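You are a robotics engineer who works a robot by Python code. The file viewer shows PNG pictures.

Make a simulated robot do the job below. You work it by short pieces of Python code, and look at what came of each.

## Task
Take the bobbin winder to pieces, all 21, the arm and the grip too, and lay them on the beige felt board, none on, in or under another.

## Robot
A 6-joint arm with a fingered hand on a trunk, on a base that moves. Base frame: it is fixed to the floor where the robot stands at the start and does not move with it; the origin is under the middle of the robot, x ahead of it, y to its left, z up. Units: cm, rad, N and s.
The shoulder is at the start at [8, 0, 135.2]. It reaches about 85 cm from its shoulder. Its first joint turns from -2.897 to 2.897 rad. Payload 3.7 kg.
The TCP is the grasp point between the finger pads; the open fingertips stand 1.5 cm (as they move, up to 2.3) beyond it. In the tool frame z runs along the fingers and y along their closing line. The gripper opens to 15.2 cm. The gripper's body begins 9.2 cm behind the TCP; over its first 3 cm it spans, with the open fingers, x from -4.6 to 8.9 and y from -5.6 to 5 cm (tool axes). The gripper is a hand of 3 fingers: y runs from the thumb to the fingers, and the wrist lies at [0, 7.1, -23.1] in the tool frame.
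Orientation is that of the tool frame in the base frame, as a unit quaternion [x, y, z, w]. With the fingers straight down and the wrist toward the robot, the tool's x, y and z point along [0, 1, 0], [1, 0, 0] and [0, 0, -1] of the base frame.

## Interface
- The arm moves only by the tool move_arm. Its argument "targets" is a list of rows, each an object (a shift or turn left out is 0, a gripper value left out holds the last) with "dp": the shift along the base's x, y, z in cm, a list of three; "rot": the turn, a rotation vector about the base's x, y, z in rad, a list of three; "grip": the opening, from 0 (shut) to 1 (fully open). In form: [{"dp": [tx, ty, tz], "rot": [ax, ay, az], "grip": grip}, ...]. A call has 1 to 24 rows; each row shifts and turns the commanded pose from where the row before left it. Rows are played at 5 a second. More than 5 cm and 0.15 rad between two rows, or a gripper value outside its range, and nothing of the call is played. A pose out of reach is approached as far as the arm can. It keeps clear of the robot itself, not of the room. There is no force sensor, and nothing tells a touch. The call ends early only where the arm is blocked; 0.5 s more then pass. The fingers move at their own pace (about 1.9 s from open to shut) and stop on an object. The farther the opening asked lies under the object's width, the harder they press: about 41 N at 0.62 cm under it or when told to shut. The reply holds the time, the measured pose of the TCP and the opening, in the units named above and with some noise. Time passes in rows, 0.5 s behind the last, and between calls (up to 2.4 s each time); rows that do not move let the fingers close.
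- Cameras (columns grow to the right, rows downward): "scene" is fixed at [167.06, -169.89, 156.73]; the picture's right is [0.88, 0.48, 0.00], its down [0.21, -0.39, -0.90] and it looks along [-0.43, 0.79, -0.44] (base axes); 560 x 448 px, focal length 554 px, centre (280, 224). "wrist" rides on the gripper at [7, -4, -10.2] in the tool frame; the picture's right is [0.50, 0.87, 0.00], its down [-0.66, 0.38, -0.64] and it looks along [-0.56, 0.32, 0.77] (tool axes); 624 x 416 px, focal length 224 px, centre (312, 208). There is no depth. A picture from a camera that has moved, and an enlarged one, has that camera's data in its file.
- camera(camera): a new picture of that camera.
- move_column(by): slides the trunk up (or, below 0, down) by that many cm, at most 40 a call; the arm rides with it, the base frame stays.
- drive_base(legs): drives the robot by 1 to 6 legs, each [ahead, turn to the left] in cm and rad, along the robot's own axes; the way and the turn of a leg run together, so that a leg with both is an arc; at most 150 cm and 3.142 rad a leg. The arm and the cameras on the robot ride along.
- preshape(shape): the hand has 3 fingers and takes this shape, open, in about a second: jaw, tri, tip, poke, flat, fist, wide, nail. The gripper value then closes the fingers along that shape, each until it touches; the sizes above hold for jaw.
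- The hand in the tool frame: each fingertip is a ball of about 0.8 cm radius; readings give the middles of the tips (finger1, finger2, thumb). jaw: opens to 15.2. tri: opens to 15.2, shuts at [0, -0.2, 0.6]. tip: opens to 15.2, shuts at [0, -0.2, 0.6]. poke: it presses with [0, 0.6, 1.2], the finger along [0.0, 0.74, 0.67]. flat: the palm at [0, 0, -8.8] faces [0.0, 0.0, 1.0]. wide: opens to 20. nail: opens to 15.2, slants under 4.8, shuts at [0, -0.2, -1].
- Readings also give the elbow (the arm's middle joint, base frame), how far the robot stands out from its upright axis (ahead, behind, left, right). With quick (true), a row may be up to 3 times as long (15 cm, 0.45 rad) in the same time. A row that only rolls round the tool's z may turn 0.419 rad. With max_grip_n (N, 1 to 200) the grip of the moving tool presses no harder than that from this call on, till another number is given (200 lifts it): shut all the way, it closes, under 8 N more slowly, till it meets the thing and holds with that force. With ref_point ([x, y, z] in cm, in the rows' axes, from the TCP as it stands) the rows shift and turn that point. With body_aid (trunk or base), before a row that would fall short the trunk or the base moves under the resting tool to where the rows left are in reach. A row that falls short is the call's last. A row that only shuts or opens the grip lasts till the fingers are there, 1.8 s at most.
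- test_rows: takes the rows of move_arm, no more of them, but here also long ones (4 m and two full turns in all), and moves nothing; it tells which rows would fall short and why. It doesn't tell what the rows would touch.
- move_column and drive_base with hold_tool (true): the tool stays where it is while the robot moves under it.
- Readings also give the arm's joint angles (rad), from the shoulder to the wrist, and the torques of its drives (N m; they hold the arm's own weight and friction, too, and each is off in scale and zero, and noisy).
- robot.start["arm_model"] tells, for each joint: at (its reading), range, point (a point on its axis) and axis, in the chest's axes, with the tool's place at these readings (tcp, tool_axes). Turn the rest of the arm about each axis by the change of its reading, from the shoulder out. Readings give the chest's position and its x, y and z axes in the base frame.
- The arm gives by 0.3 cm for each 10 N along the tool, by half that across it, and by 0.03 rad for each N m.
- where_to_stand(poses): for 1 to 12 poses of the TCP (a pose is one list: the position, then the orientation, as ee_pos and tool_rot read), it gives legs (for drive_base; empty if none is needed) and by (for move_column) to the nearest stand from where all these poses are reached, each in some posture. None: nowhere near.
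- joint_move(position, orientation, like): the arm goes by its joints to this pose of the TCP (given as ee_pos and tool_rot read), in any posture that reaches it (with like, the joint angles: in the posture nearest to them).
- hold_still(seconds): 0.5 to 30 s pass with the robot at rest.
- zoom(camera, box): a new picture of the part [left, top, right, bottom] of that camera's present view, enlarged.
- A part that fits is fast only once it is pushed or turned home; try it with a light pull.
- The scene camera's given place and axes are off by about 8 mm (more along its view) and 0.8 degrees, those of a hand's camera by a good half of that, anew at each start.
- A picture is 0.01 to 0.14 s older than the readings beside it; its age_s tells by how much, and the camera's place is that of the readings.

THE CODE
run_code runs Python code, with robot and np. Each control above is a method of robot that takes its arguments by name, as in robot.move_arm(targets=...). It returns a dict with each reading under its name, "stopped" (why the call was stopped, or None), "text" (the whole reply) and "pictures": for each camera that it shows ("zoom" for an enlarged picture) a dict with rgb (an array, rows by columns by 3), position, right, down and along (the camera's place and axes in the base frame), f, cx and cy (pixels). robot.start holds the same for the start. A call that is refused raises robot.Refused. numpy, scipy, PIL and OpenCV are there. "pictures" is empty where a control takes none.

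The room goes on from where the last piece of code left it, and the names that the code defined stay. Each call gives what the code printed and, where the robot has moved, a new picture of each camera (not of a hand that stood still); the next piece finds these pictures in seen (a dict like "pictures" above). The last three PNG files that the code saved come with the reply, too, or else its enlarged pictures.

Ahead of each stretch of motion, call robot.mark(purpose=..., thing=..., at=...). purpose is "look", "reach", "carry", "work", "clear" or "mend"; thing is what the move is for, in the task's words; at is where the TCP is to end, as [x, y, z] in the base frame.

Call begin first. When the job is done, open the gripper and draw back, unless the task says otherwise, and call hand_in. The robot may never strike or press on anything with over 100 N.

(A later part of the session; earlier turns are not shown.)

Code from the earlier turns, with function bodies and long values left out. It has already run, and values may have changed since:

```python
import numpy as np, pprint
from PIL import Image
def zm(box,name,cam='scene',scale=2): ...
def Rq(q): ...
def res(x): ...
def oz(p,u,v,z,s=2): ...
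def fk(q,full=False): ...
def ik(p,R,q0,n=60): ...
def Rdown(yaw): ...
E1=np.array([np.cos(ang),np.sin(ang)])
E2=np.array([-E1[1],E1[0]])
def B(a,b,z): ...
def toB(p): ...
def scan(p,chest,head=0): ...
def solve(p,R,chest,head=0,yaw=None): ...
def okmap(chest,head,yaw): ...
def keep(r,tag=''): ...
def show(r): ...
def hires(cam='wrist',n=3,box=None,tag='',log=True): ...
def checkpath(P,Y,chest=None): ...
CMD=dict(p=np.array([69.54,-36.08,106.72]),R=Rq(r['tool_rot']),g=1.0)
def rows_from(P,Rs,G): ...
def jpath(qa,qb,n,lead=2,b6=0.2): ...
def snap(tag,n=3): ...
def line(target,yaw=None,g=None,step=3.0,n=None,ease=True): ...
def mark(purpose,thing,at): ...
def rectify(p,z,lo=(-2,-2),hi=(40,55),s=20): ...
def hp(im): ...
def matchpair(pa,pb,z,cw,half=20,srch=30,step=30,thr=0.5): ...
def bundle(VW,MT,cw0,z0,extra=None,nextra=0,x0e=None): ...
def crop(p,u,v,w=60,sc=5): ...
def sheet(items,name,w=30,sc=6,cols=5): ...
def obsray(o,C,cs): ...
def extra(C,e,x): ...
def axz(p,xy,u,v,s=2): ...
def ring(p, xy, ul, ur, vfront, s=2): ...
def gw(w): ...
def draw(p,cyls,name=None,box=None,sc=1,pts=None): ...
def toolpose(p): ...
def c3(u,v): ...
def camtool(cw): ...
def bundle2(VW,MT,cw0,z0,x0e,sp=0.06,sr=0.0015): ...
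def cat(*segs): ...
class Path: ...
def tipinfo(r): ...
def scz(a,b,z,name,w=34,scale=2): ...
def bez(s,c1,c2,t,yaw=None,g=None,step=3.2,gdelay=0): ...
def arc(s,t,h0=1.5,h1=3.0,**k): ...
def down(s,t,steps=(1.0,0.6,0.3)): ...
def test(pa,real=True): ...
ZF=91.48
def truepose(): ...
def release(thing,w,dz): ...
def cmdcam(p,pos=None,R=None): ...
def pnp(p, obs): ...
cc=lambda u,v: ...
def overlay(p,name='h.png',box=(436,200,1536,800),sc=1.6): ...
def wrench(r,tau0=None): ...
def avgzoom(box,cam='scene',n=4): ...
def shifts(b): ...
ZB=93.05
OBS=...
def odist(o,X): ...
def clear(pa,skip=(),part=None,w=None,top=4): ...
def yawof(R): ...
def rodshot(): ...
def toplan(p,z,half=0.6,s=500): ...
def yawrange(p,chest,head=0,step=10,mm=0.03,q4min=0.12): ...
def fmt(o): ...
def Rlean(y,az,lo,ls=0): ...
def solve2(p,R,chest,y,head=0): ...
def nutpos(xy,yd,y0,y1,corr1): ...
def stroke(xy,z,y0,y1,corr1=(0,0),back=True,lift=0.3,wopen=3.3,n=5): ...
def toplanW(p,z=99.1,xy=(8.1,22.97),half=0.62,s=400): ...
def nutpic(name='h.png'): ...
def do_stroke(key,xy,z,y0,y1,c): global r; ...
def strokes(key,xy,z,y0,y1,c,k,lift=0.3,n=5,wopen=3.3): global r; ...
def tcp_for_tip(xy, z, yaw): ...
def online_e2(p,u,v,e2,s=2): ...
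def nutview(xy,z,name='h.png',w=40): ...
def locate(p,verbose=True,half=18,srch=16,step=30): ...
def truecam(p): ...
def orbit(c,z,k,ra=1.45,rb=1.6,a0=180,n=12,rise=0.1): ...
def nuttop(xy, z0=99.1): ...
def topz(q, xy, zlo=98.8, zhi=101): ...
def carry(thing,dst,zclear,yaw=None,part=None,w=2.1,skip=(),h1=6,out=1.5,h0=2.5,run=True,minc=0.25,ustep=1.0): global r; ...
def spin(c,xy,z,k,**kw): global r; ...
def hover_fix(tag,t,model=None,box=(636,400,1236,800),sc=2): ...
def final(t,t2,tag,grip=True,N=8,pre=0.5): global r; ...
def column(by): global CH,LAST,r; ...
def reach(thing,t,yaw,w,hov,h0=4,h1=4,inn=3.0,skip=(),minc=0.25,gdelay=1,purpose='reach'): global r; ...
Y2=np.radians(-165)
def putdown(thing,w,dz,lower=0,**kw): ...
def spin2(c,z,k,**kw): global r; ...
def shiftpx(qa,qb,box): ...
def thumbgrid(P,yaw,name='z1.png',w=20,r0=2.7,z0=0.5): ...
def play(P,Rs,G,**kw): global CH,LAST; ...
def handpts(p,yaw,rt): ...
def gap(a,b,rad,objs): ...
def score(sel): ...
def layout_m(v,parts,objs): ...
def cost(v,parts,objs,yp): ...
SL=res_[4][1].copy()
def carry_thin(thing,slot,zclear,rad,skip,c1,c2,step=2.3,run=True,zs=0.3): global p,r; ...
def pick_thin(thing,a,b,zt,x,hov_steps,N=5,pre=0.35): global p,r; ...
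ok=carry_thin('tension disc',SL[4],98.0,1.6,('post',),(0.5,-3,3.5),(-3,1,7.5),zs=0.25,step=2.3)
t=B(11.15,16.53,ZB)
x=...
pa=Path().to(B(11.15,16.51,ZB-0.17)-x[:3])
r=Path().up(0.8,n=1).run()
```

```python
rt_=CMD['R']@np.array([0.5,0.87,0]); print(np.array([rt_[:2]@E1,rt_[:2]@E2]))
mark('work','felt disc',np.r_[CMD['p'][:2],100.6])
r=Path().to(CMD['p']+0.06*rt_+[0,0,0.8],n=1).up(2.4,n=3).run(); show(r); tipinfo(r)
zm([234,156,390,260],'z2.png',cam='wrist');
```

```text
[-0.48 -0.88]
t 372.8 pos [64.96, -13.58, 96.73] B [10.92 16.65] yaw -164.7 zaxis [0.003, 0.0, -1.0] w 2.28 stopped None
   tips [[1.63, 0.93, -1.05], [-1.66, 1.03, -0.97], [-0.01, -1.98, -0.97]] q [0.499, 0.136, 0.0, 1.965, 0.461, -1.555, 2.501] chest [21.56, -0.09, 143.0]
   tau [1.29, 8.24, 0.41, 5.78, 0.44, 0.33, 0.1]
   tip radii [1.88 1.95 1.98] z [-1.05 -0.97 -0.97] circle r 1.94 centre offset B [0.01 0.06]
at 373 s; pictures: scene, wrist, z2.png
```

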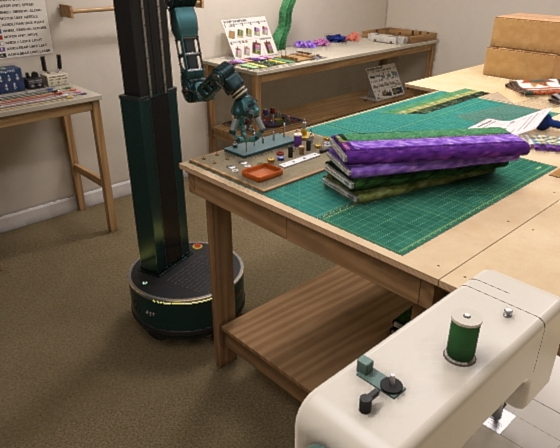

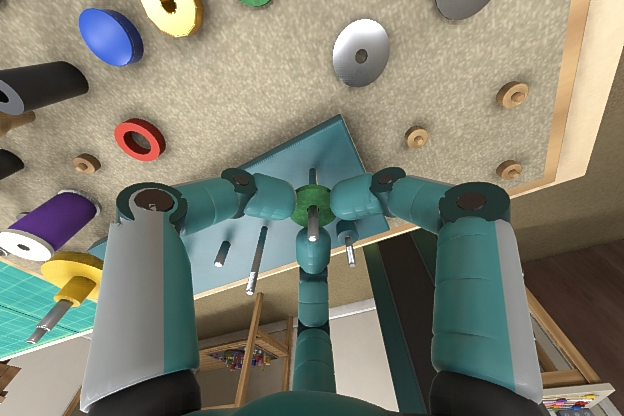

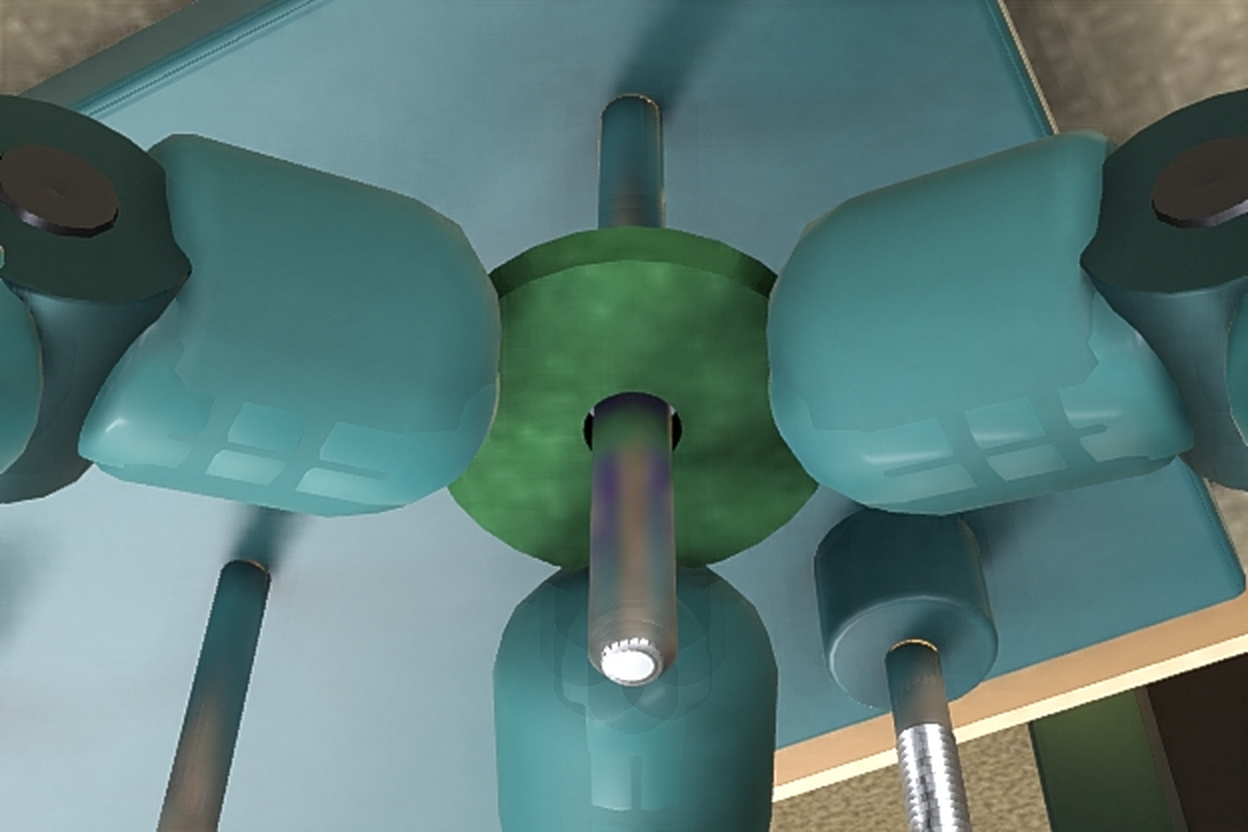

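```python
del OBS['felt1']
objs=[o for k,L in OBS.items() if k not in('frame','rails') for o in L]
cand=[]
for a in np.arange(9,23,0.25):
    for b in np.arange(3,24,0.25):
        g=gap(a,b,1.45,objs)
        if g<1.0: continue
        for y in np.radians(np.arange(-182,-124,6)):
            H=handpts(B(a,b,ZF+0.05),y,2.5); c=min((odist(o,H)-H[:,3]).min() for o in objs)
            cand.append((round(min(g-0.4,c),2),a,b,round(np.degrees(y)),round(g,2),round(c,2)))
cand.sort(reverse=True); print(np.array(cand[:8])); print(np.array([c for c in cand if c[2]>14][:3]))
```

```text
[[   0.71   11.25    6.5  -128.      1.13    0.71]
 [   0.7    11.25    6.25 -128.      1.23    0.7 ]
 [   0.7    11.      6.25 -128.      1.1     0.87]
 [   0.63   11.25    6.   -128.      1.03    0.65]
 [   0.6    11.      6.5  -128.      1.      0.87]
 [   0.59   11.      6.25 -134.      1.1     0.59]
 [   0.58   11.      6.5  -134.      1.      0.58]
 [   0.57   11.5     6.75 -128.      1.08    0.57]]
[[  -0.23   18.75   22.   -164.      1.36   -0.23]
 [  -0.25   18.5    22.25 -170.      1.1    -0.25]
 [  -0.31   17.75   19.25 -182.      1.71   -0.31]]
at 373 s; pictures: none, as the robot has not moved
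```

```python
slot=(11.2,6.25,np.radians(-128))
ok=carry_thin('felt disc',slot,100.8,1.45,('pin',),(0.3,-4,1.2),(0,0.3,6.5),zs=0.33,step=2.0,run=False)
```

```text
min margin 0.1 rows 15
   clearance [('pegs', (0.94, 14)), ('discAp', (1.37, 14)), ('discBp', (1.52, 14)), ('frame', (1.53, 14)), ('post', (2.11, 0))]
    every row is in reach
NOT RUN
[[11.0, 16.2, 97.9], [11.0, 16.2, 98.7], [11.0, 16.2, 99.4], [11.0, 16.2, 100.1], [11.0, 16.2, 100.8], [11.0, 14.8, 101.0], [11.1, 12.8, 100.8], [11.1, 10.7, 100.0], [11.0, 8.8, 98.7], [11.0, 7.3, 97.1], [11.0, 6.4, 95.3], [10.9, 6.1, 93.9], [10.9, 6.1, 92.9], [10.9, 6.1, 92.3], [10.9, 6.1, 92.0]]
at 373 s; pictures: scene, wrist
```

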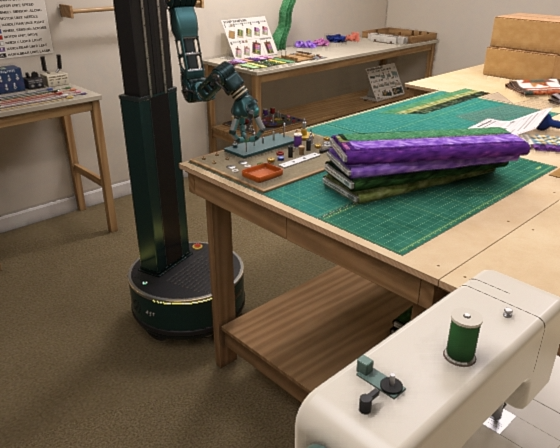

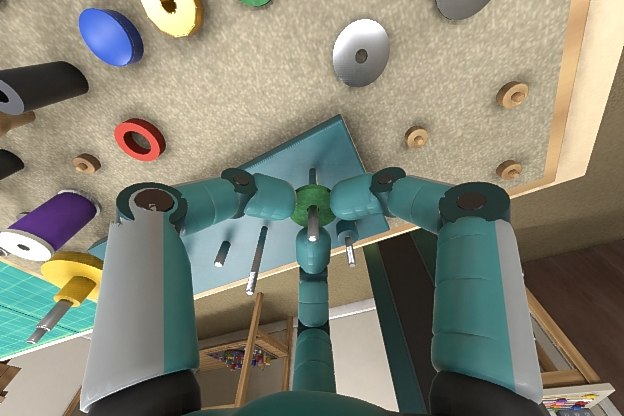

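```python
ok=carry_thin('felt disc',slot,100.8,1.45,('pin',),(0.3,-4,1.2),(0,0.3,6.5),zs=0.33,step=2.0)
if ok: scz(11.2,6.25,92.5,'z1.png',w=36); zm([208,140,416,279],'z2.png',cam='wrist')
```

```text
min margin 0.1 rows 15
   clearance [('pegs', (0.94, 14)), ('discAp', (1.37, 14)), ('discBp', (1.52, 14)), ('frame', (1.53, 14)), ('post', (2.11, 0))]
    every row is in reach
t 376.3 pos [62.18, -23.39, 91.41] B [11.07  6.46] yaw -128.2 zaxis [-0.001, -0.002, -1.0] w 2.27 stopped None
   tips [[1.63, 0.93, -1.05], [-1.66, 1.03, -0.97], [-0.01, -1.98, -0.97]] q [0.798, 0.321, 0.0, 1.492, 0.723, -1.84, 1.627] chest [21.56, -0.1, 143.0]
   tau [0.66, 10.32, 0.41, 5.46, 0.58, 0.08, 0.09]
   tip radii [1.88 1.95 1.98] z [-1.05 -0.97 -0.97] circle r 1.94 centre offset B [-0.03  0.06]
   locate pl n 18 shift B [ 0.21  0.32 -0.46] rot [ 0.01  0.18 -0.37] rms 0.34
   at [11.16  6.42] 0.022784571526798914
at 376 s; pictures: scene, wrist, z1.png, z2.png
```

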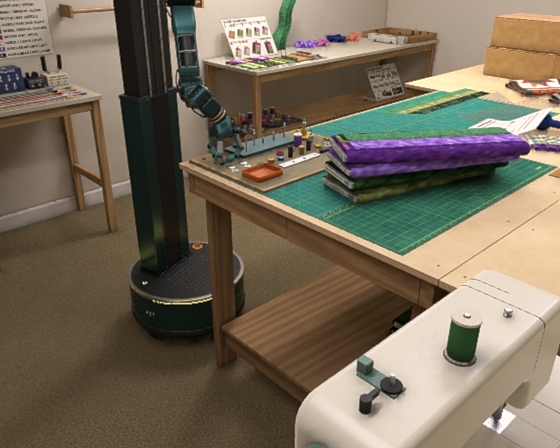

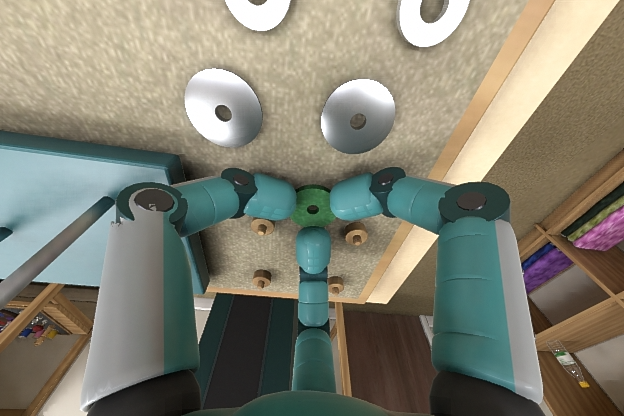

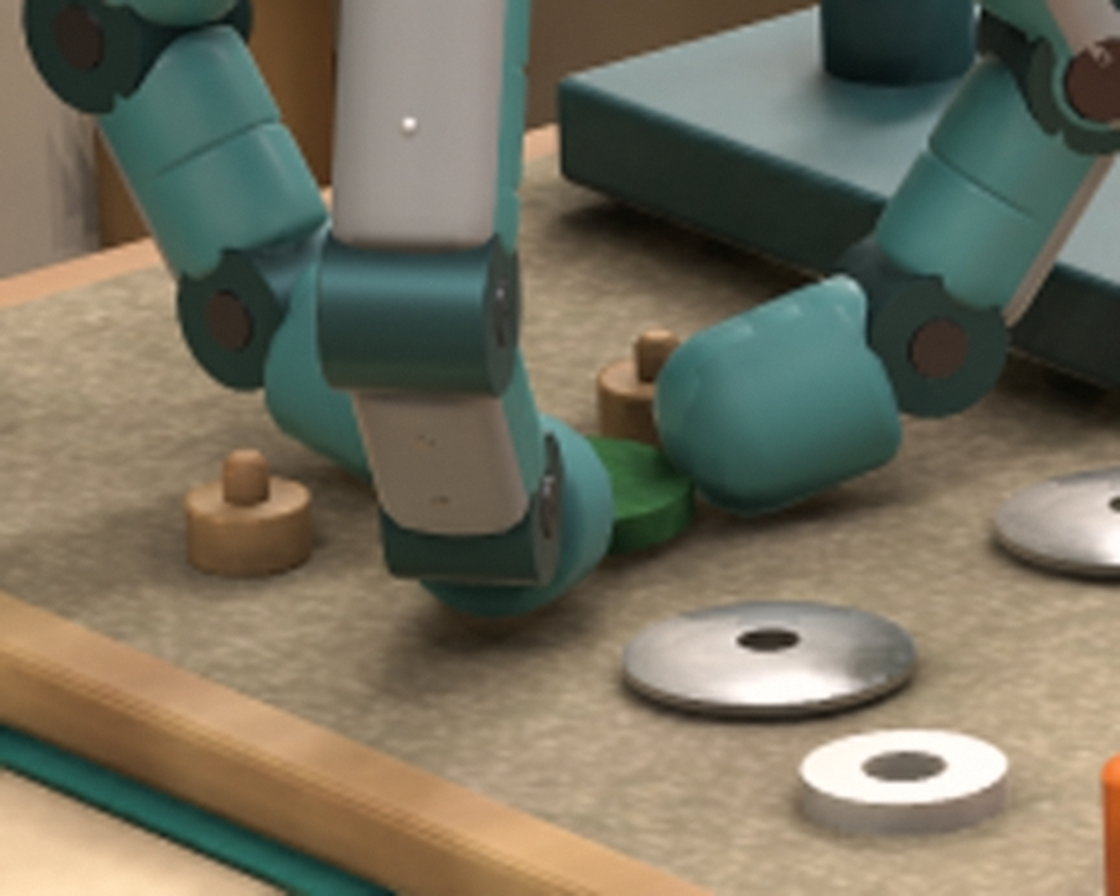

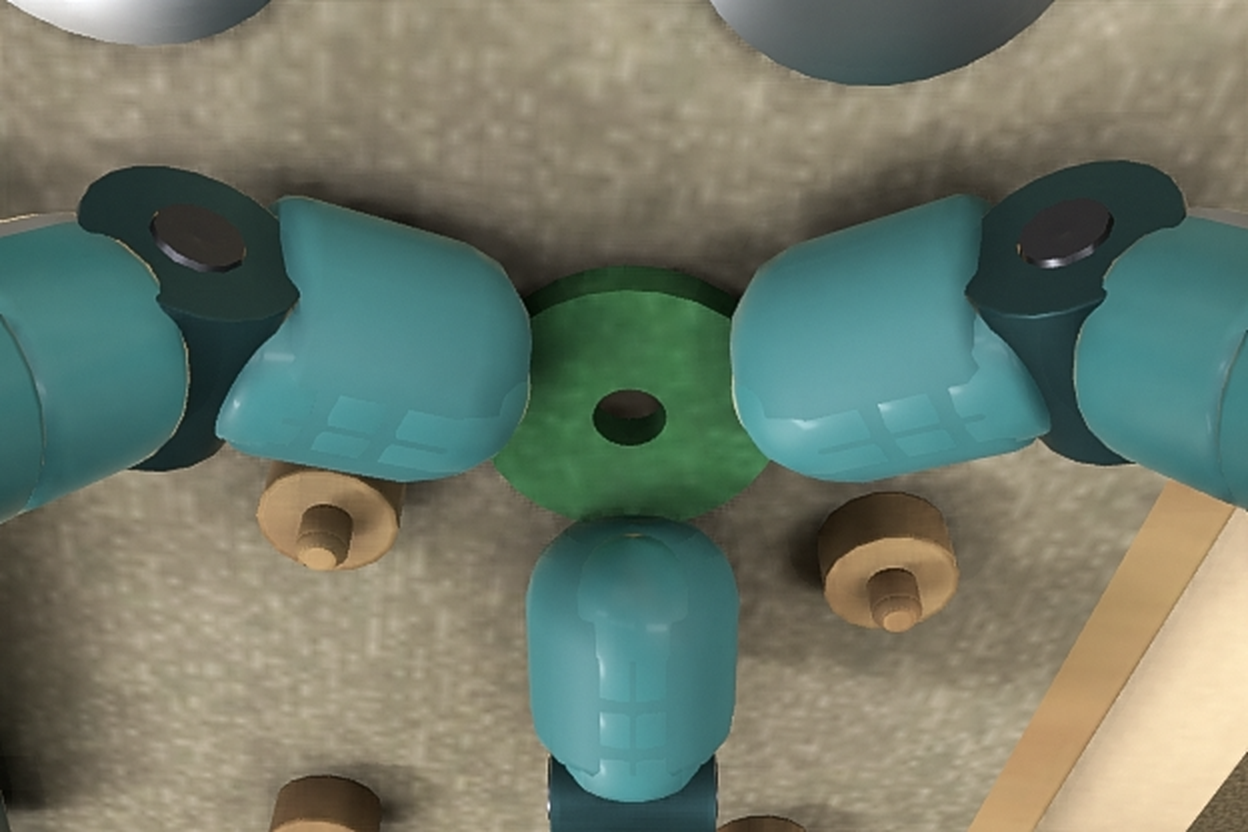

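```python
OBS['felt1p']=[('c',11.15,6.45,1.45,ZF+0.42)]
tE=B(21,20,113)
pa=Path().grip(gw(3.4)).up(2.4,n=1)
pa.bez(pa.p+np.r_[0.5*E1,6],tE+np.r_[-2*E1-8*E2,-4],tE,yaw=np.radians(-165),g=1.0,gdelay=4,step=3.0)
test(pa); c=clear(pa,skip=('felt1p',))
print(np.round([np.r_[toB(q),q[2]] for q in pa.P],1).tolist())
```

```text
margins [0.15, 0.09, 0.07, 0.07, 0.08, 0.09, 0.11, 0.13, 0.14, 0.15, 0.15]
every row is in reach
   clearance [('pegs', (0.99, 1)), ('discAp', (1.23, 0)), ('frame', (1.32, 0)), ('discBp', (1.46, 0))]
[[10.9, 6.1, 92.0], [10.9, 6.1, 94.4], [11.4, 6.3, 96.4], [12.3, 7.0, 98.9], [13.6, 8.2, 101.5], [15.2, 9.8, 104.1], [16.8, 11.7, 106.5], [18.3, 13.9, 108.7], [19.5, 16.1, 110.6], [20.5, 18.2, 112.0], [21.0, 20.0, 113.0]]
at 376 s; pictures: scene, wrist
```

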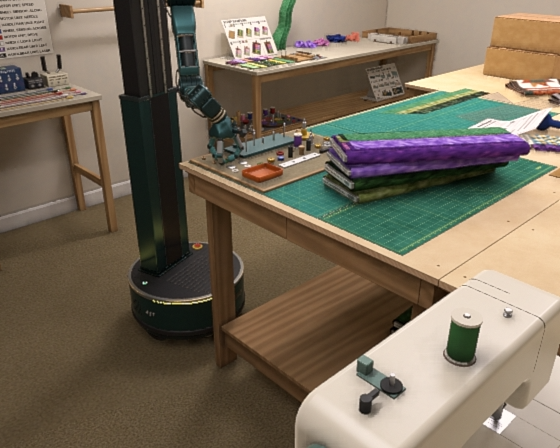

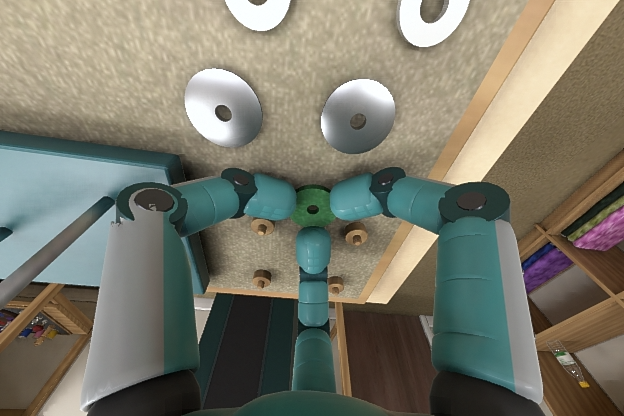

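```python
mark('clear','felt disc',tE); r=pa.run(); show(r)
p=snap('end'); Image.fromarray(p['rgb']).crop((200,0,1700,900)).save('w.png')
z=avgzoom([186,112,266,176],n=3); Image.fromarray(z['rgb']).resize((1400,1120),Image.LANCZOS).save('z1.png')
z=avgzoom([256,108,336,172],n=3); Image.fromarray(z['rgb']).resize((1400,1120),Image.LANCZOS).save('z2.png')
```

```text
t 379.9 pos [75.54, -12.92, 112.62] B [20.87 20.31] yaw -164.7 zaxis [0.002, -0.001, -1.0] w 15.2 stopped None
   tips [[7.22, 4.2, 0.53], [-7.26, 4.24, 0.65], [0.0, -8.49, 0.8]] q [0.36, 0.627, 0.0, 1.848, 0.403, -1.854, 2.754] chest [21.54, -0.11, 143.0]
   tau [1.18, 12.67, 0.53, 4.79, 0.34, 0.47, 0.03]
at 380 s; pictures: scene, wrist, w.png, z1.png, z2.png
```

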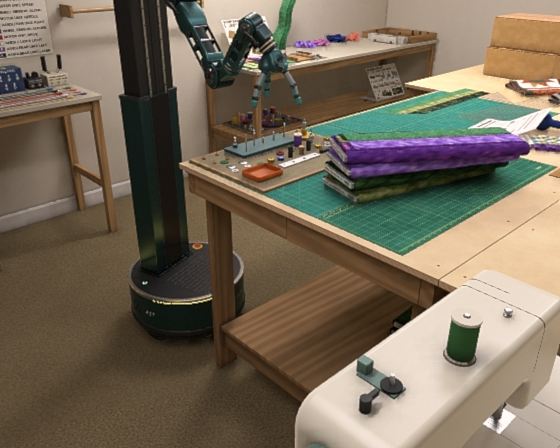

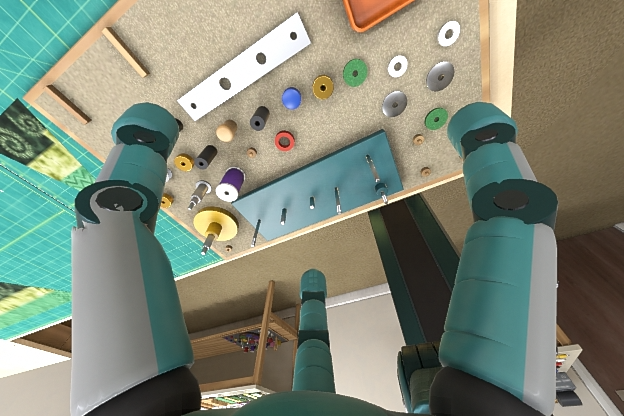

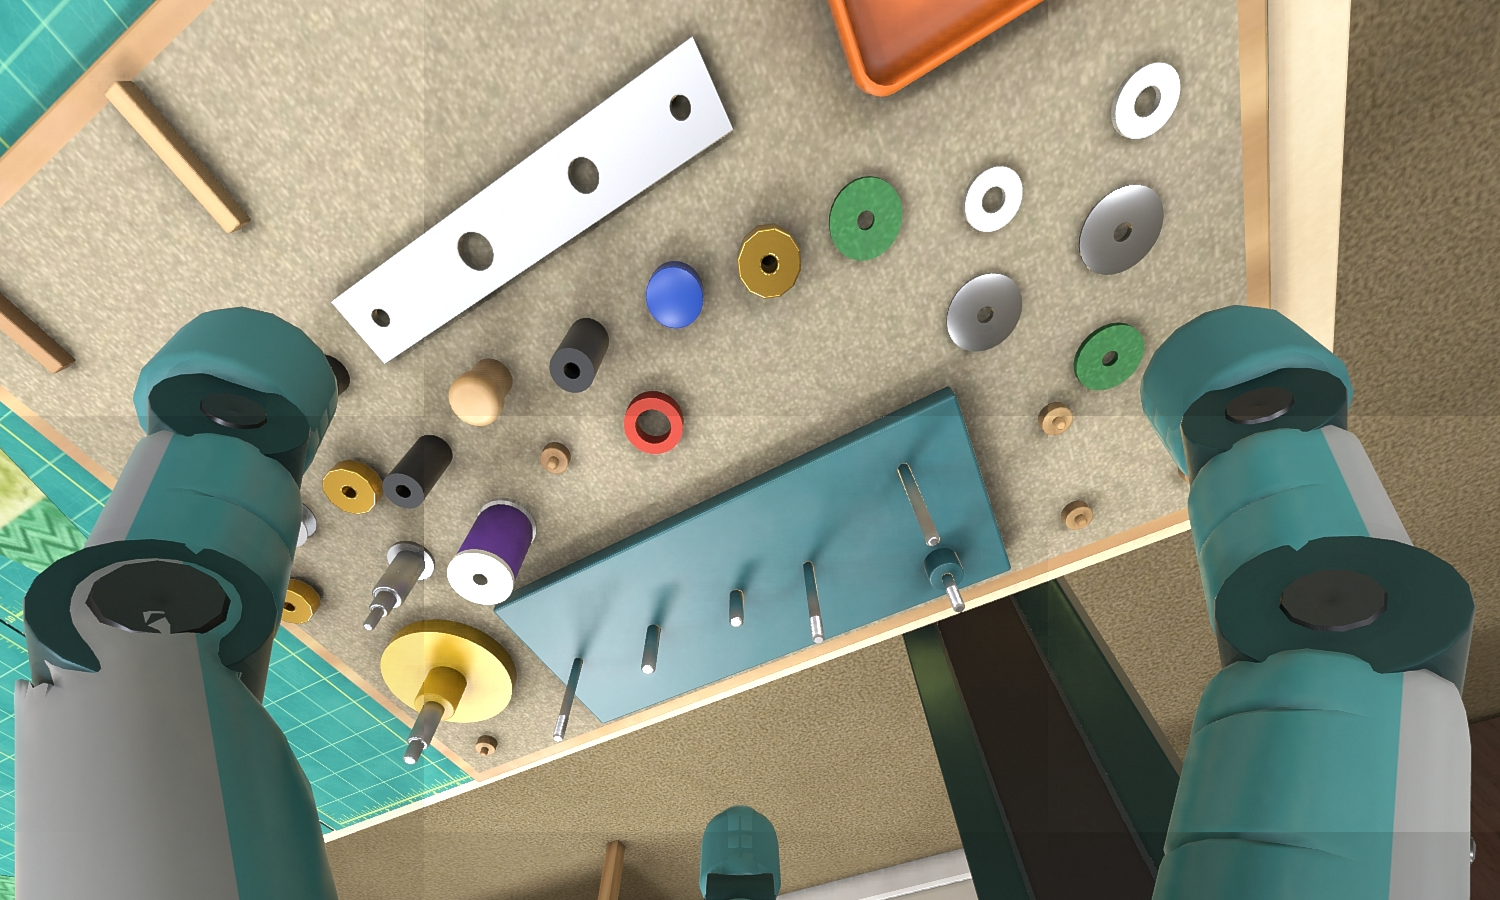

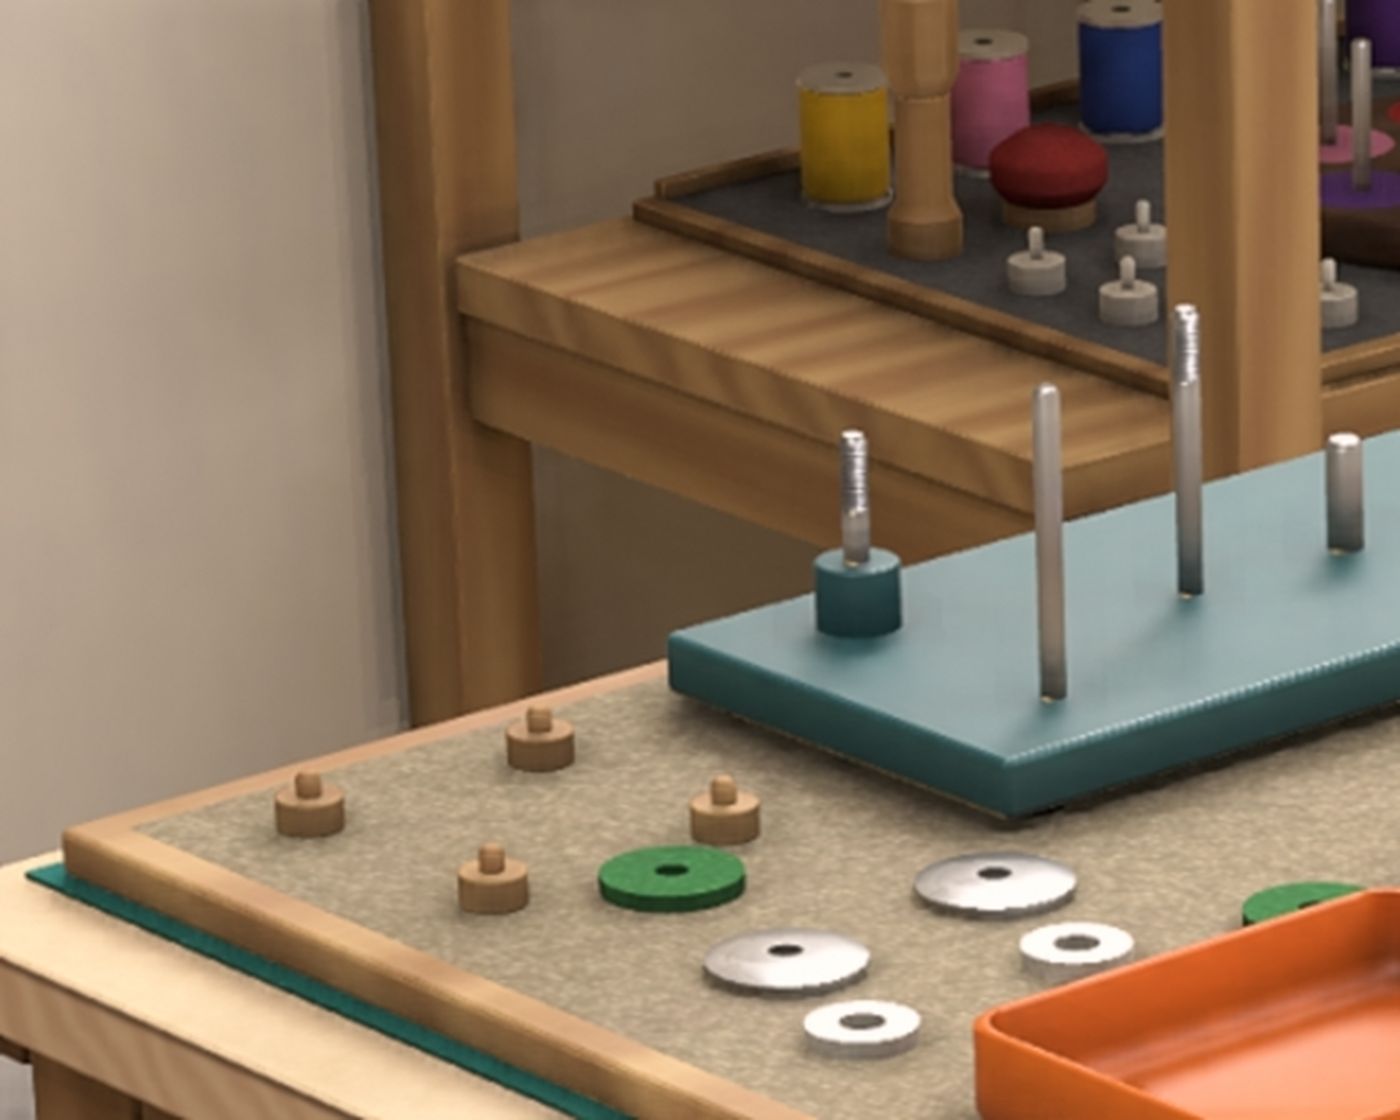

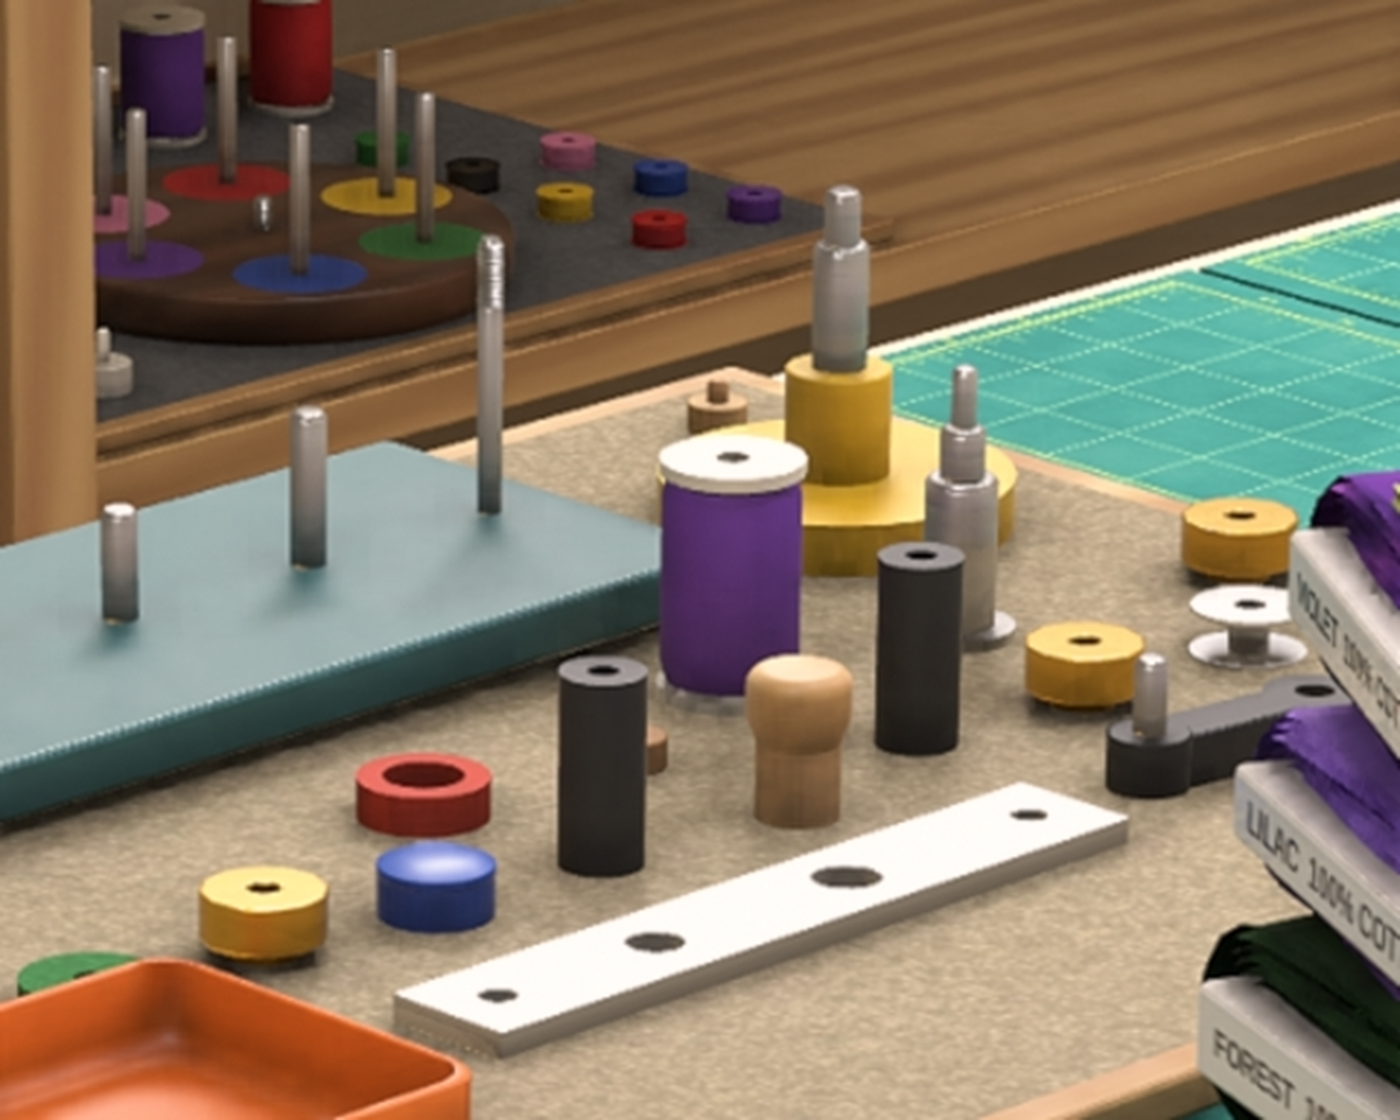

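Request:
hand_in()

```text
Handed in.
```

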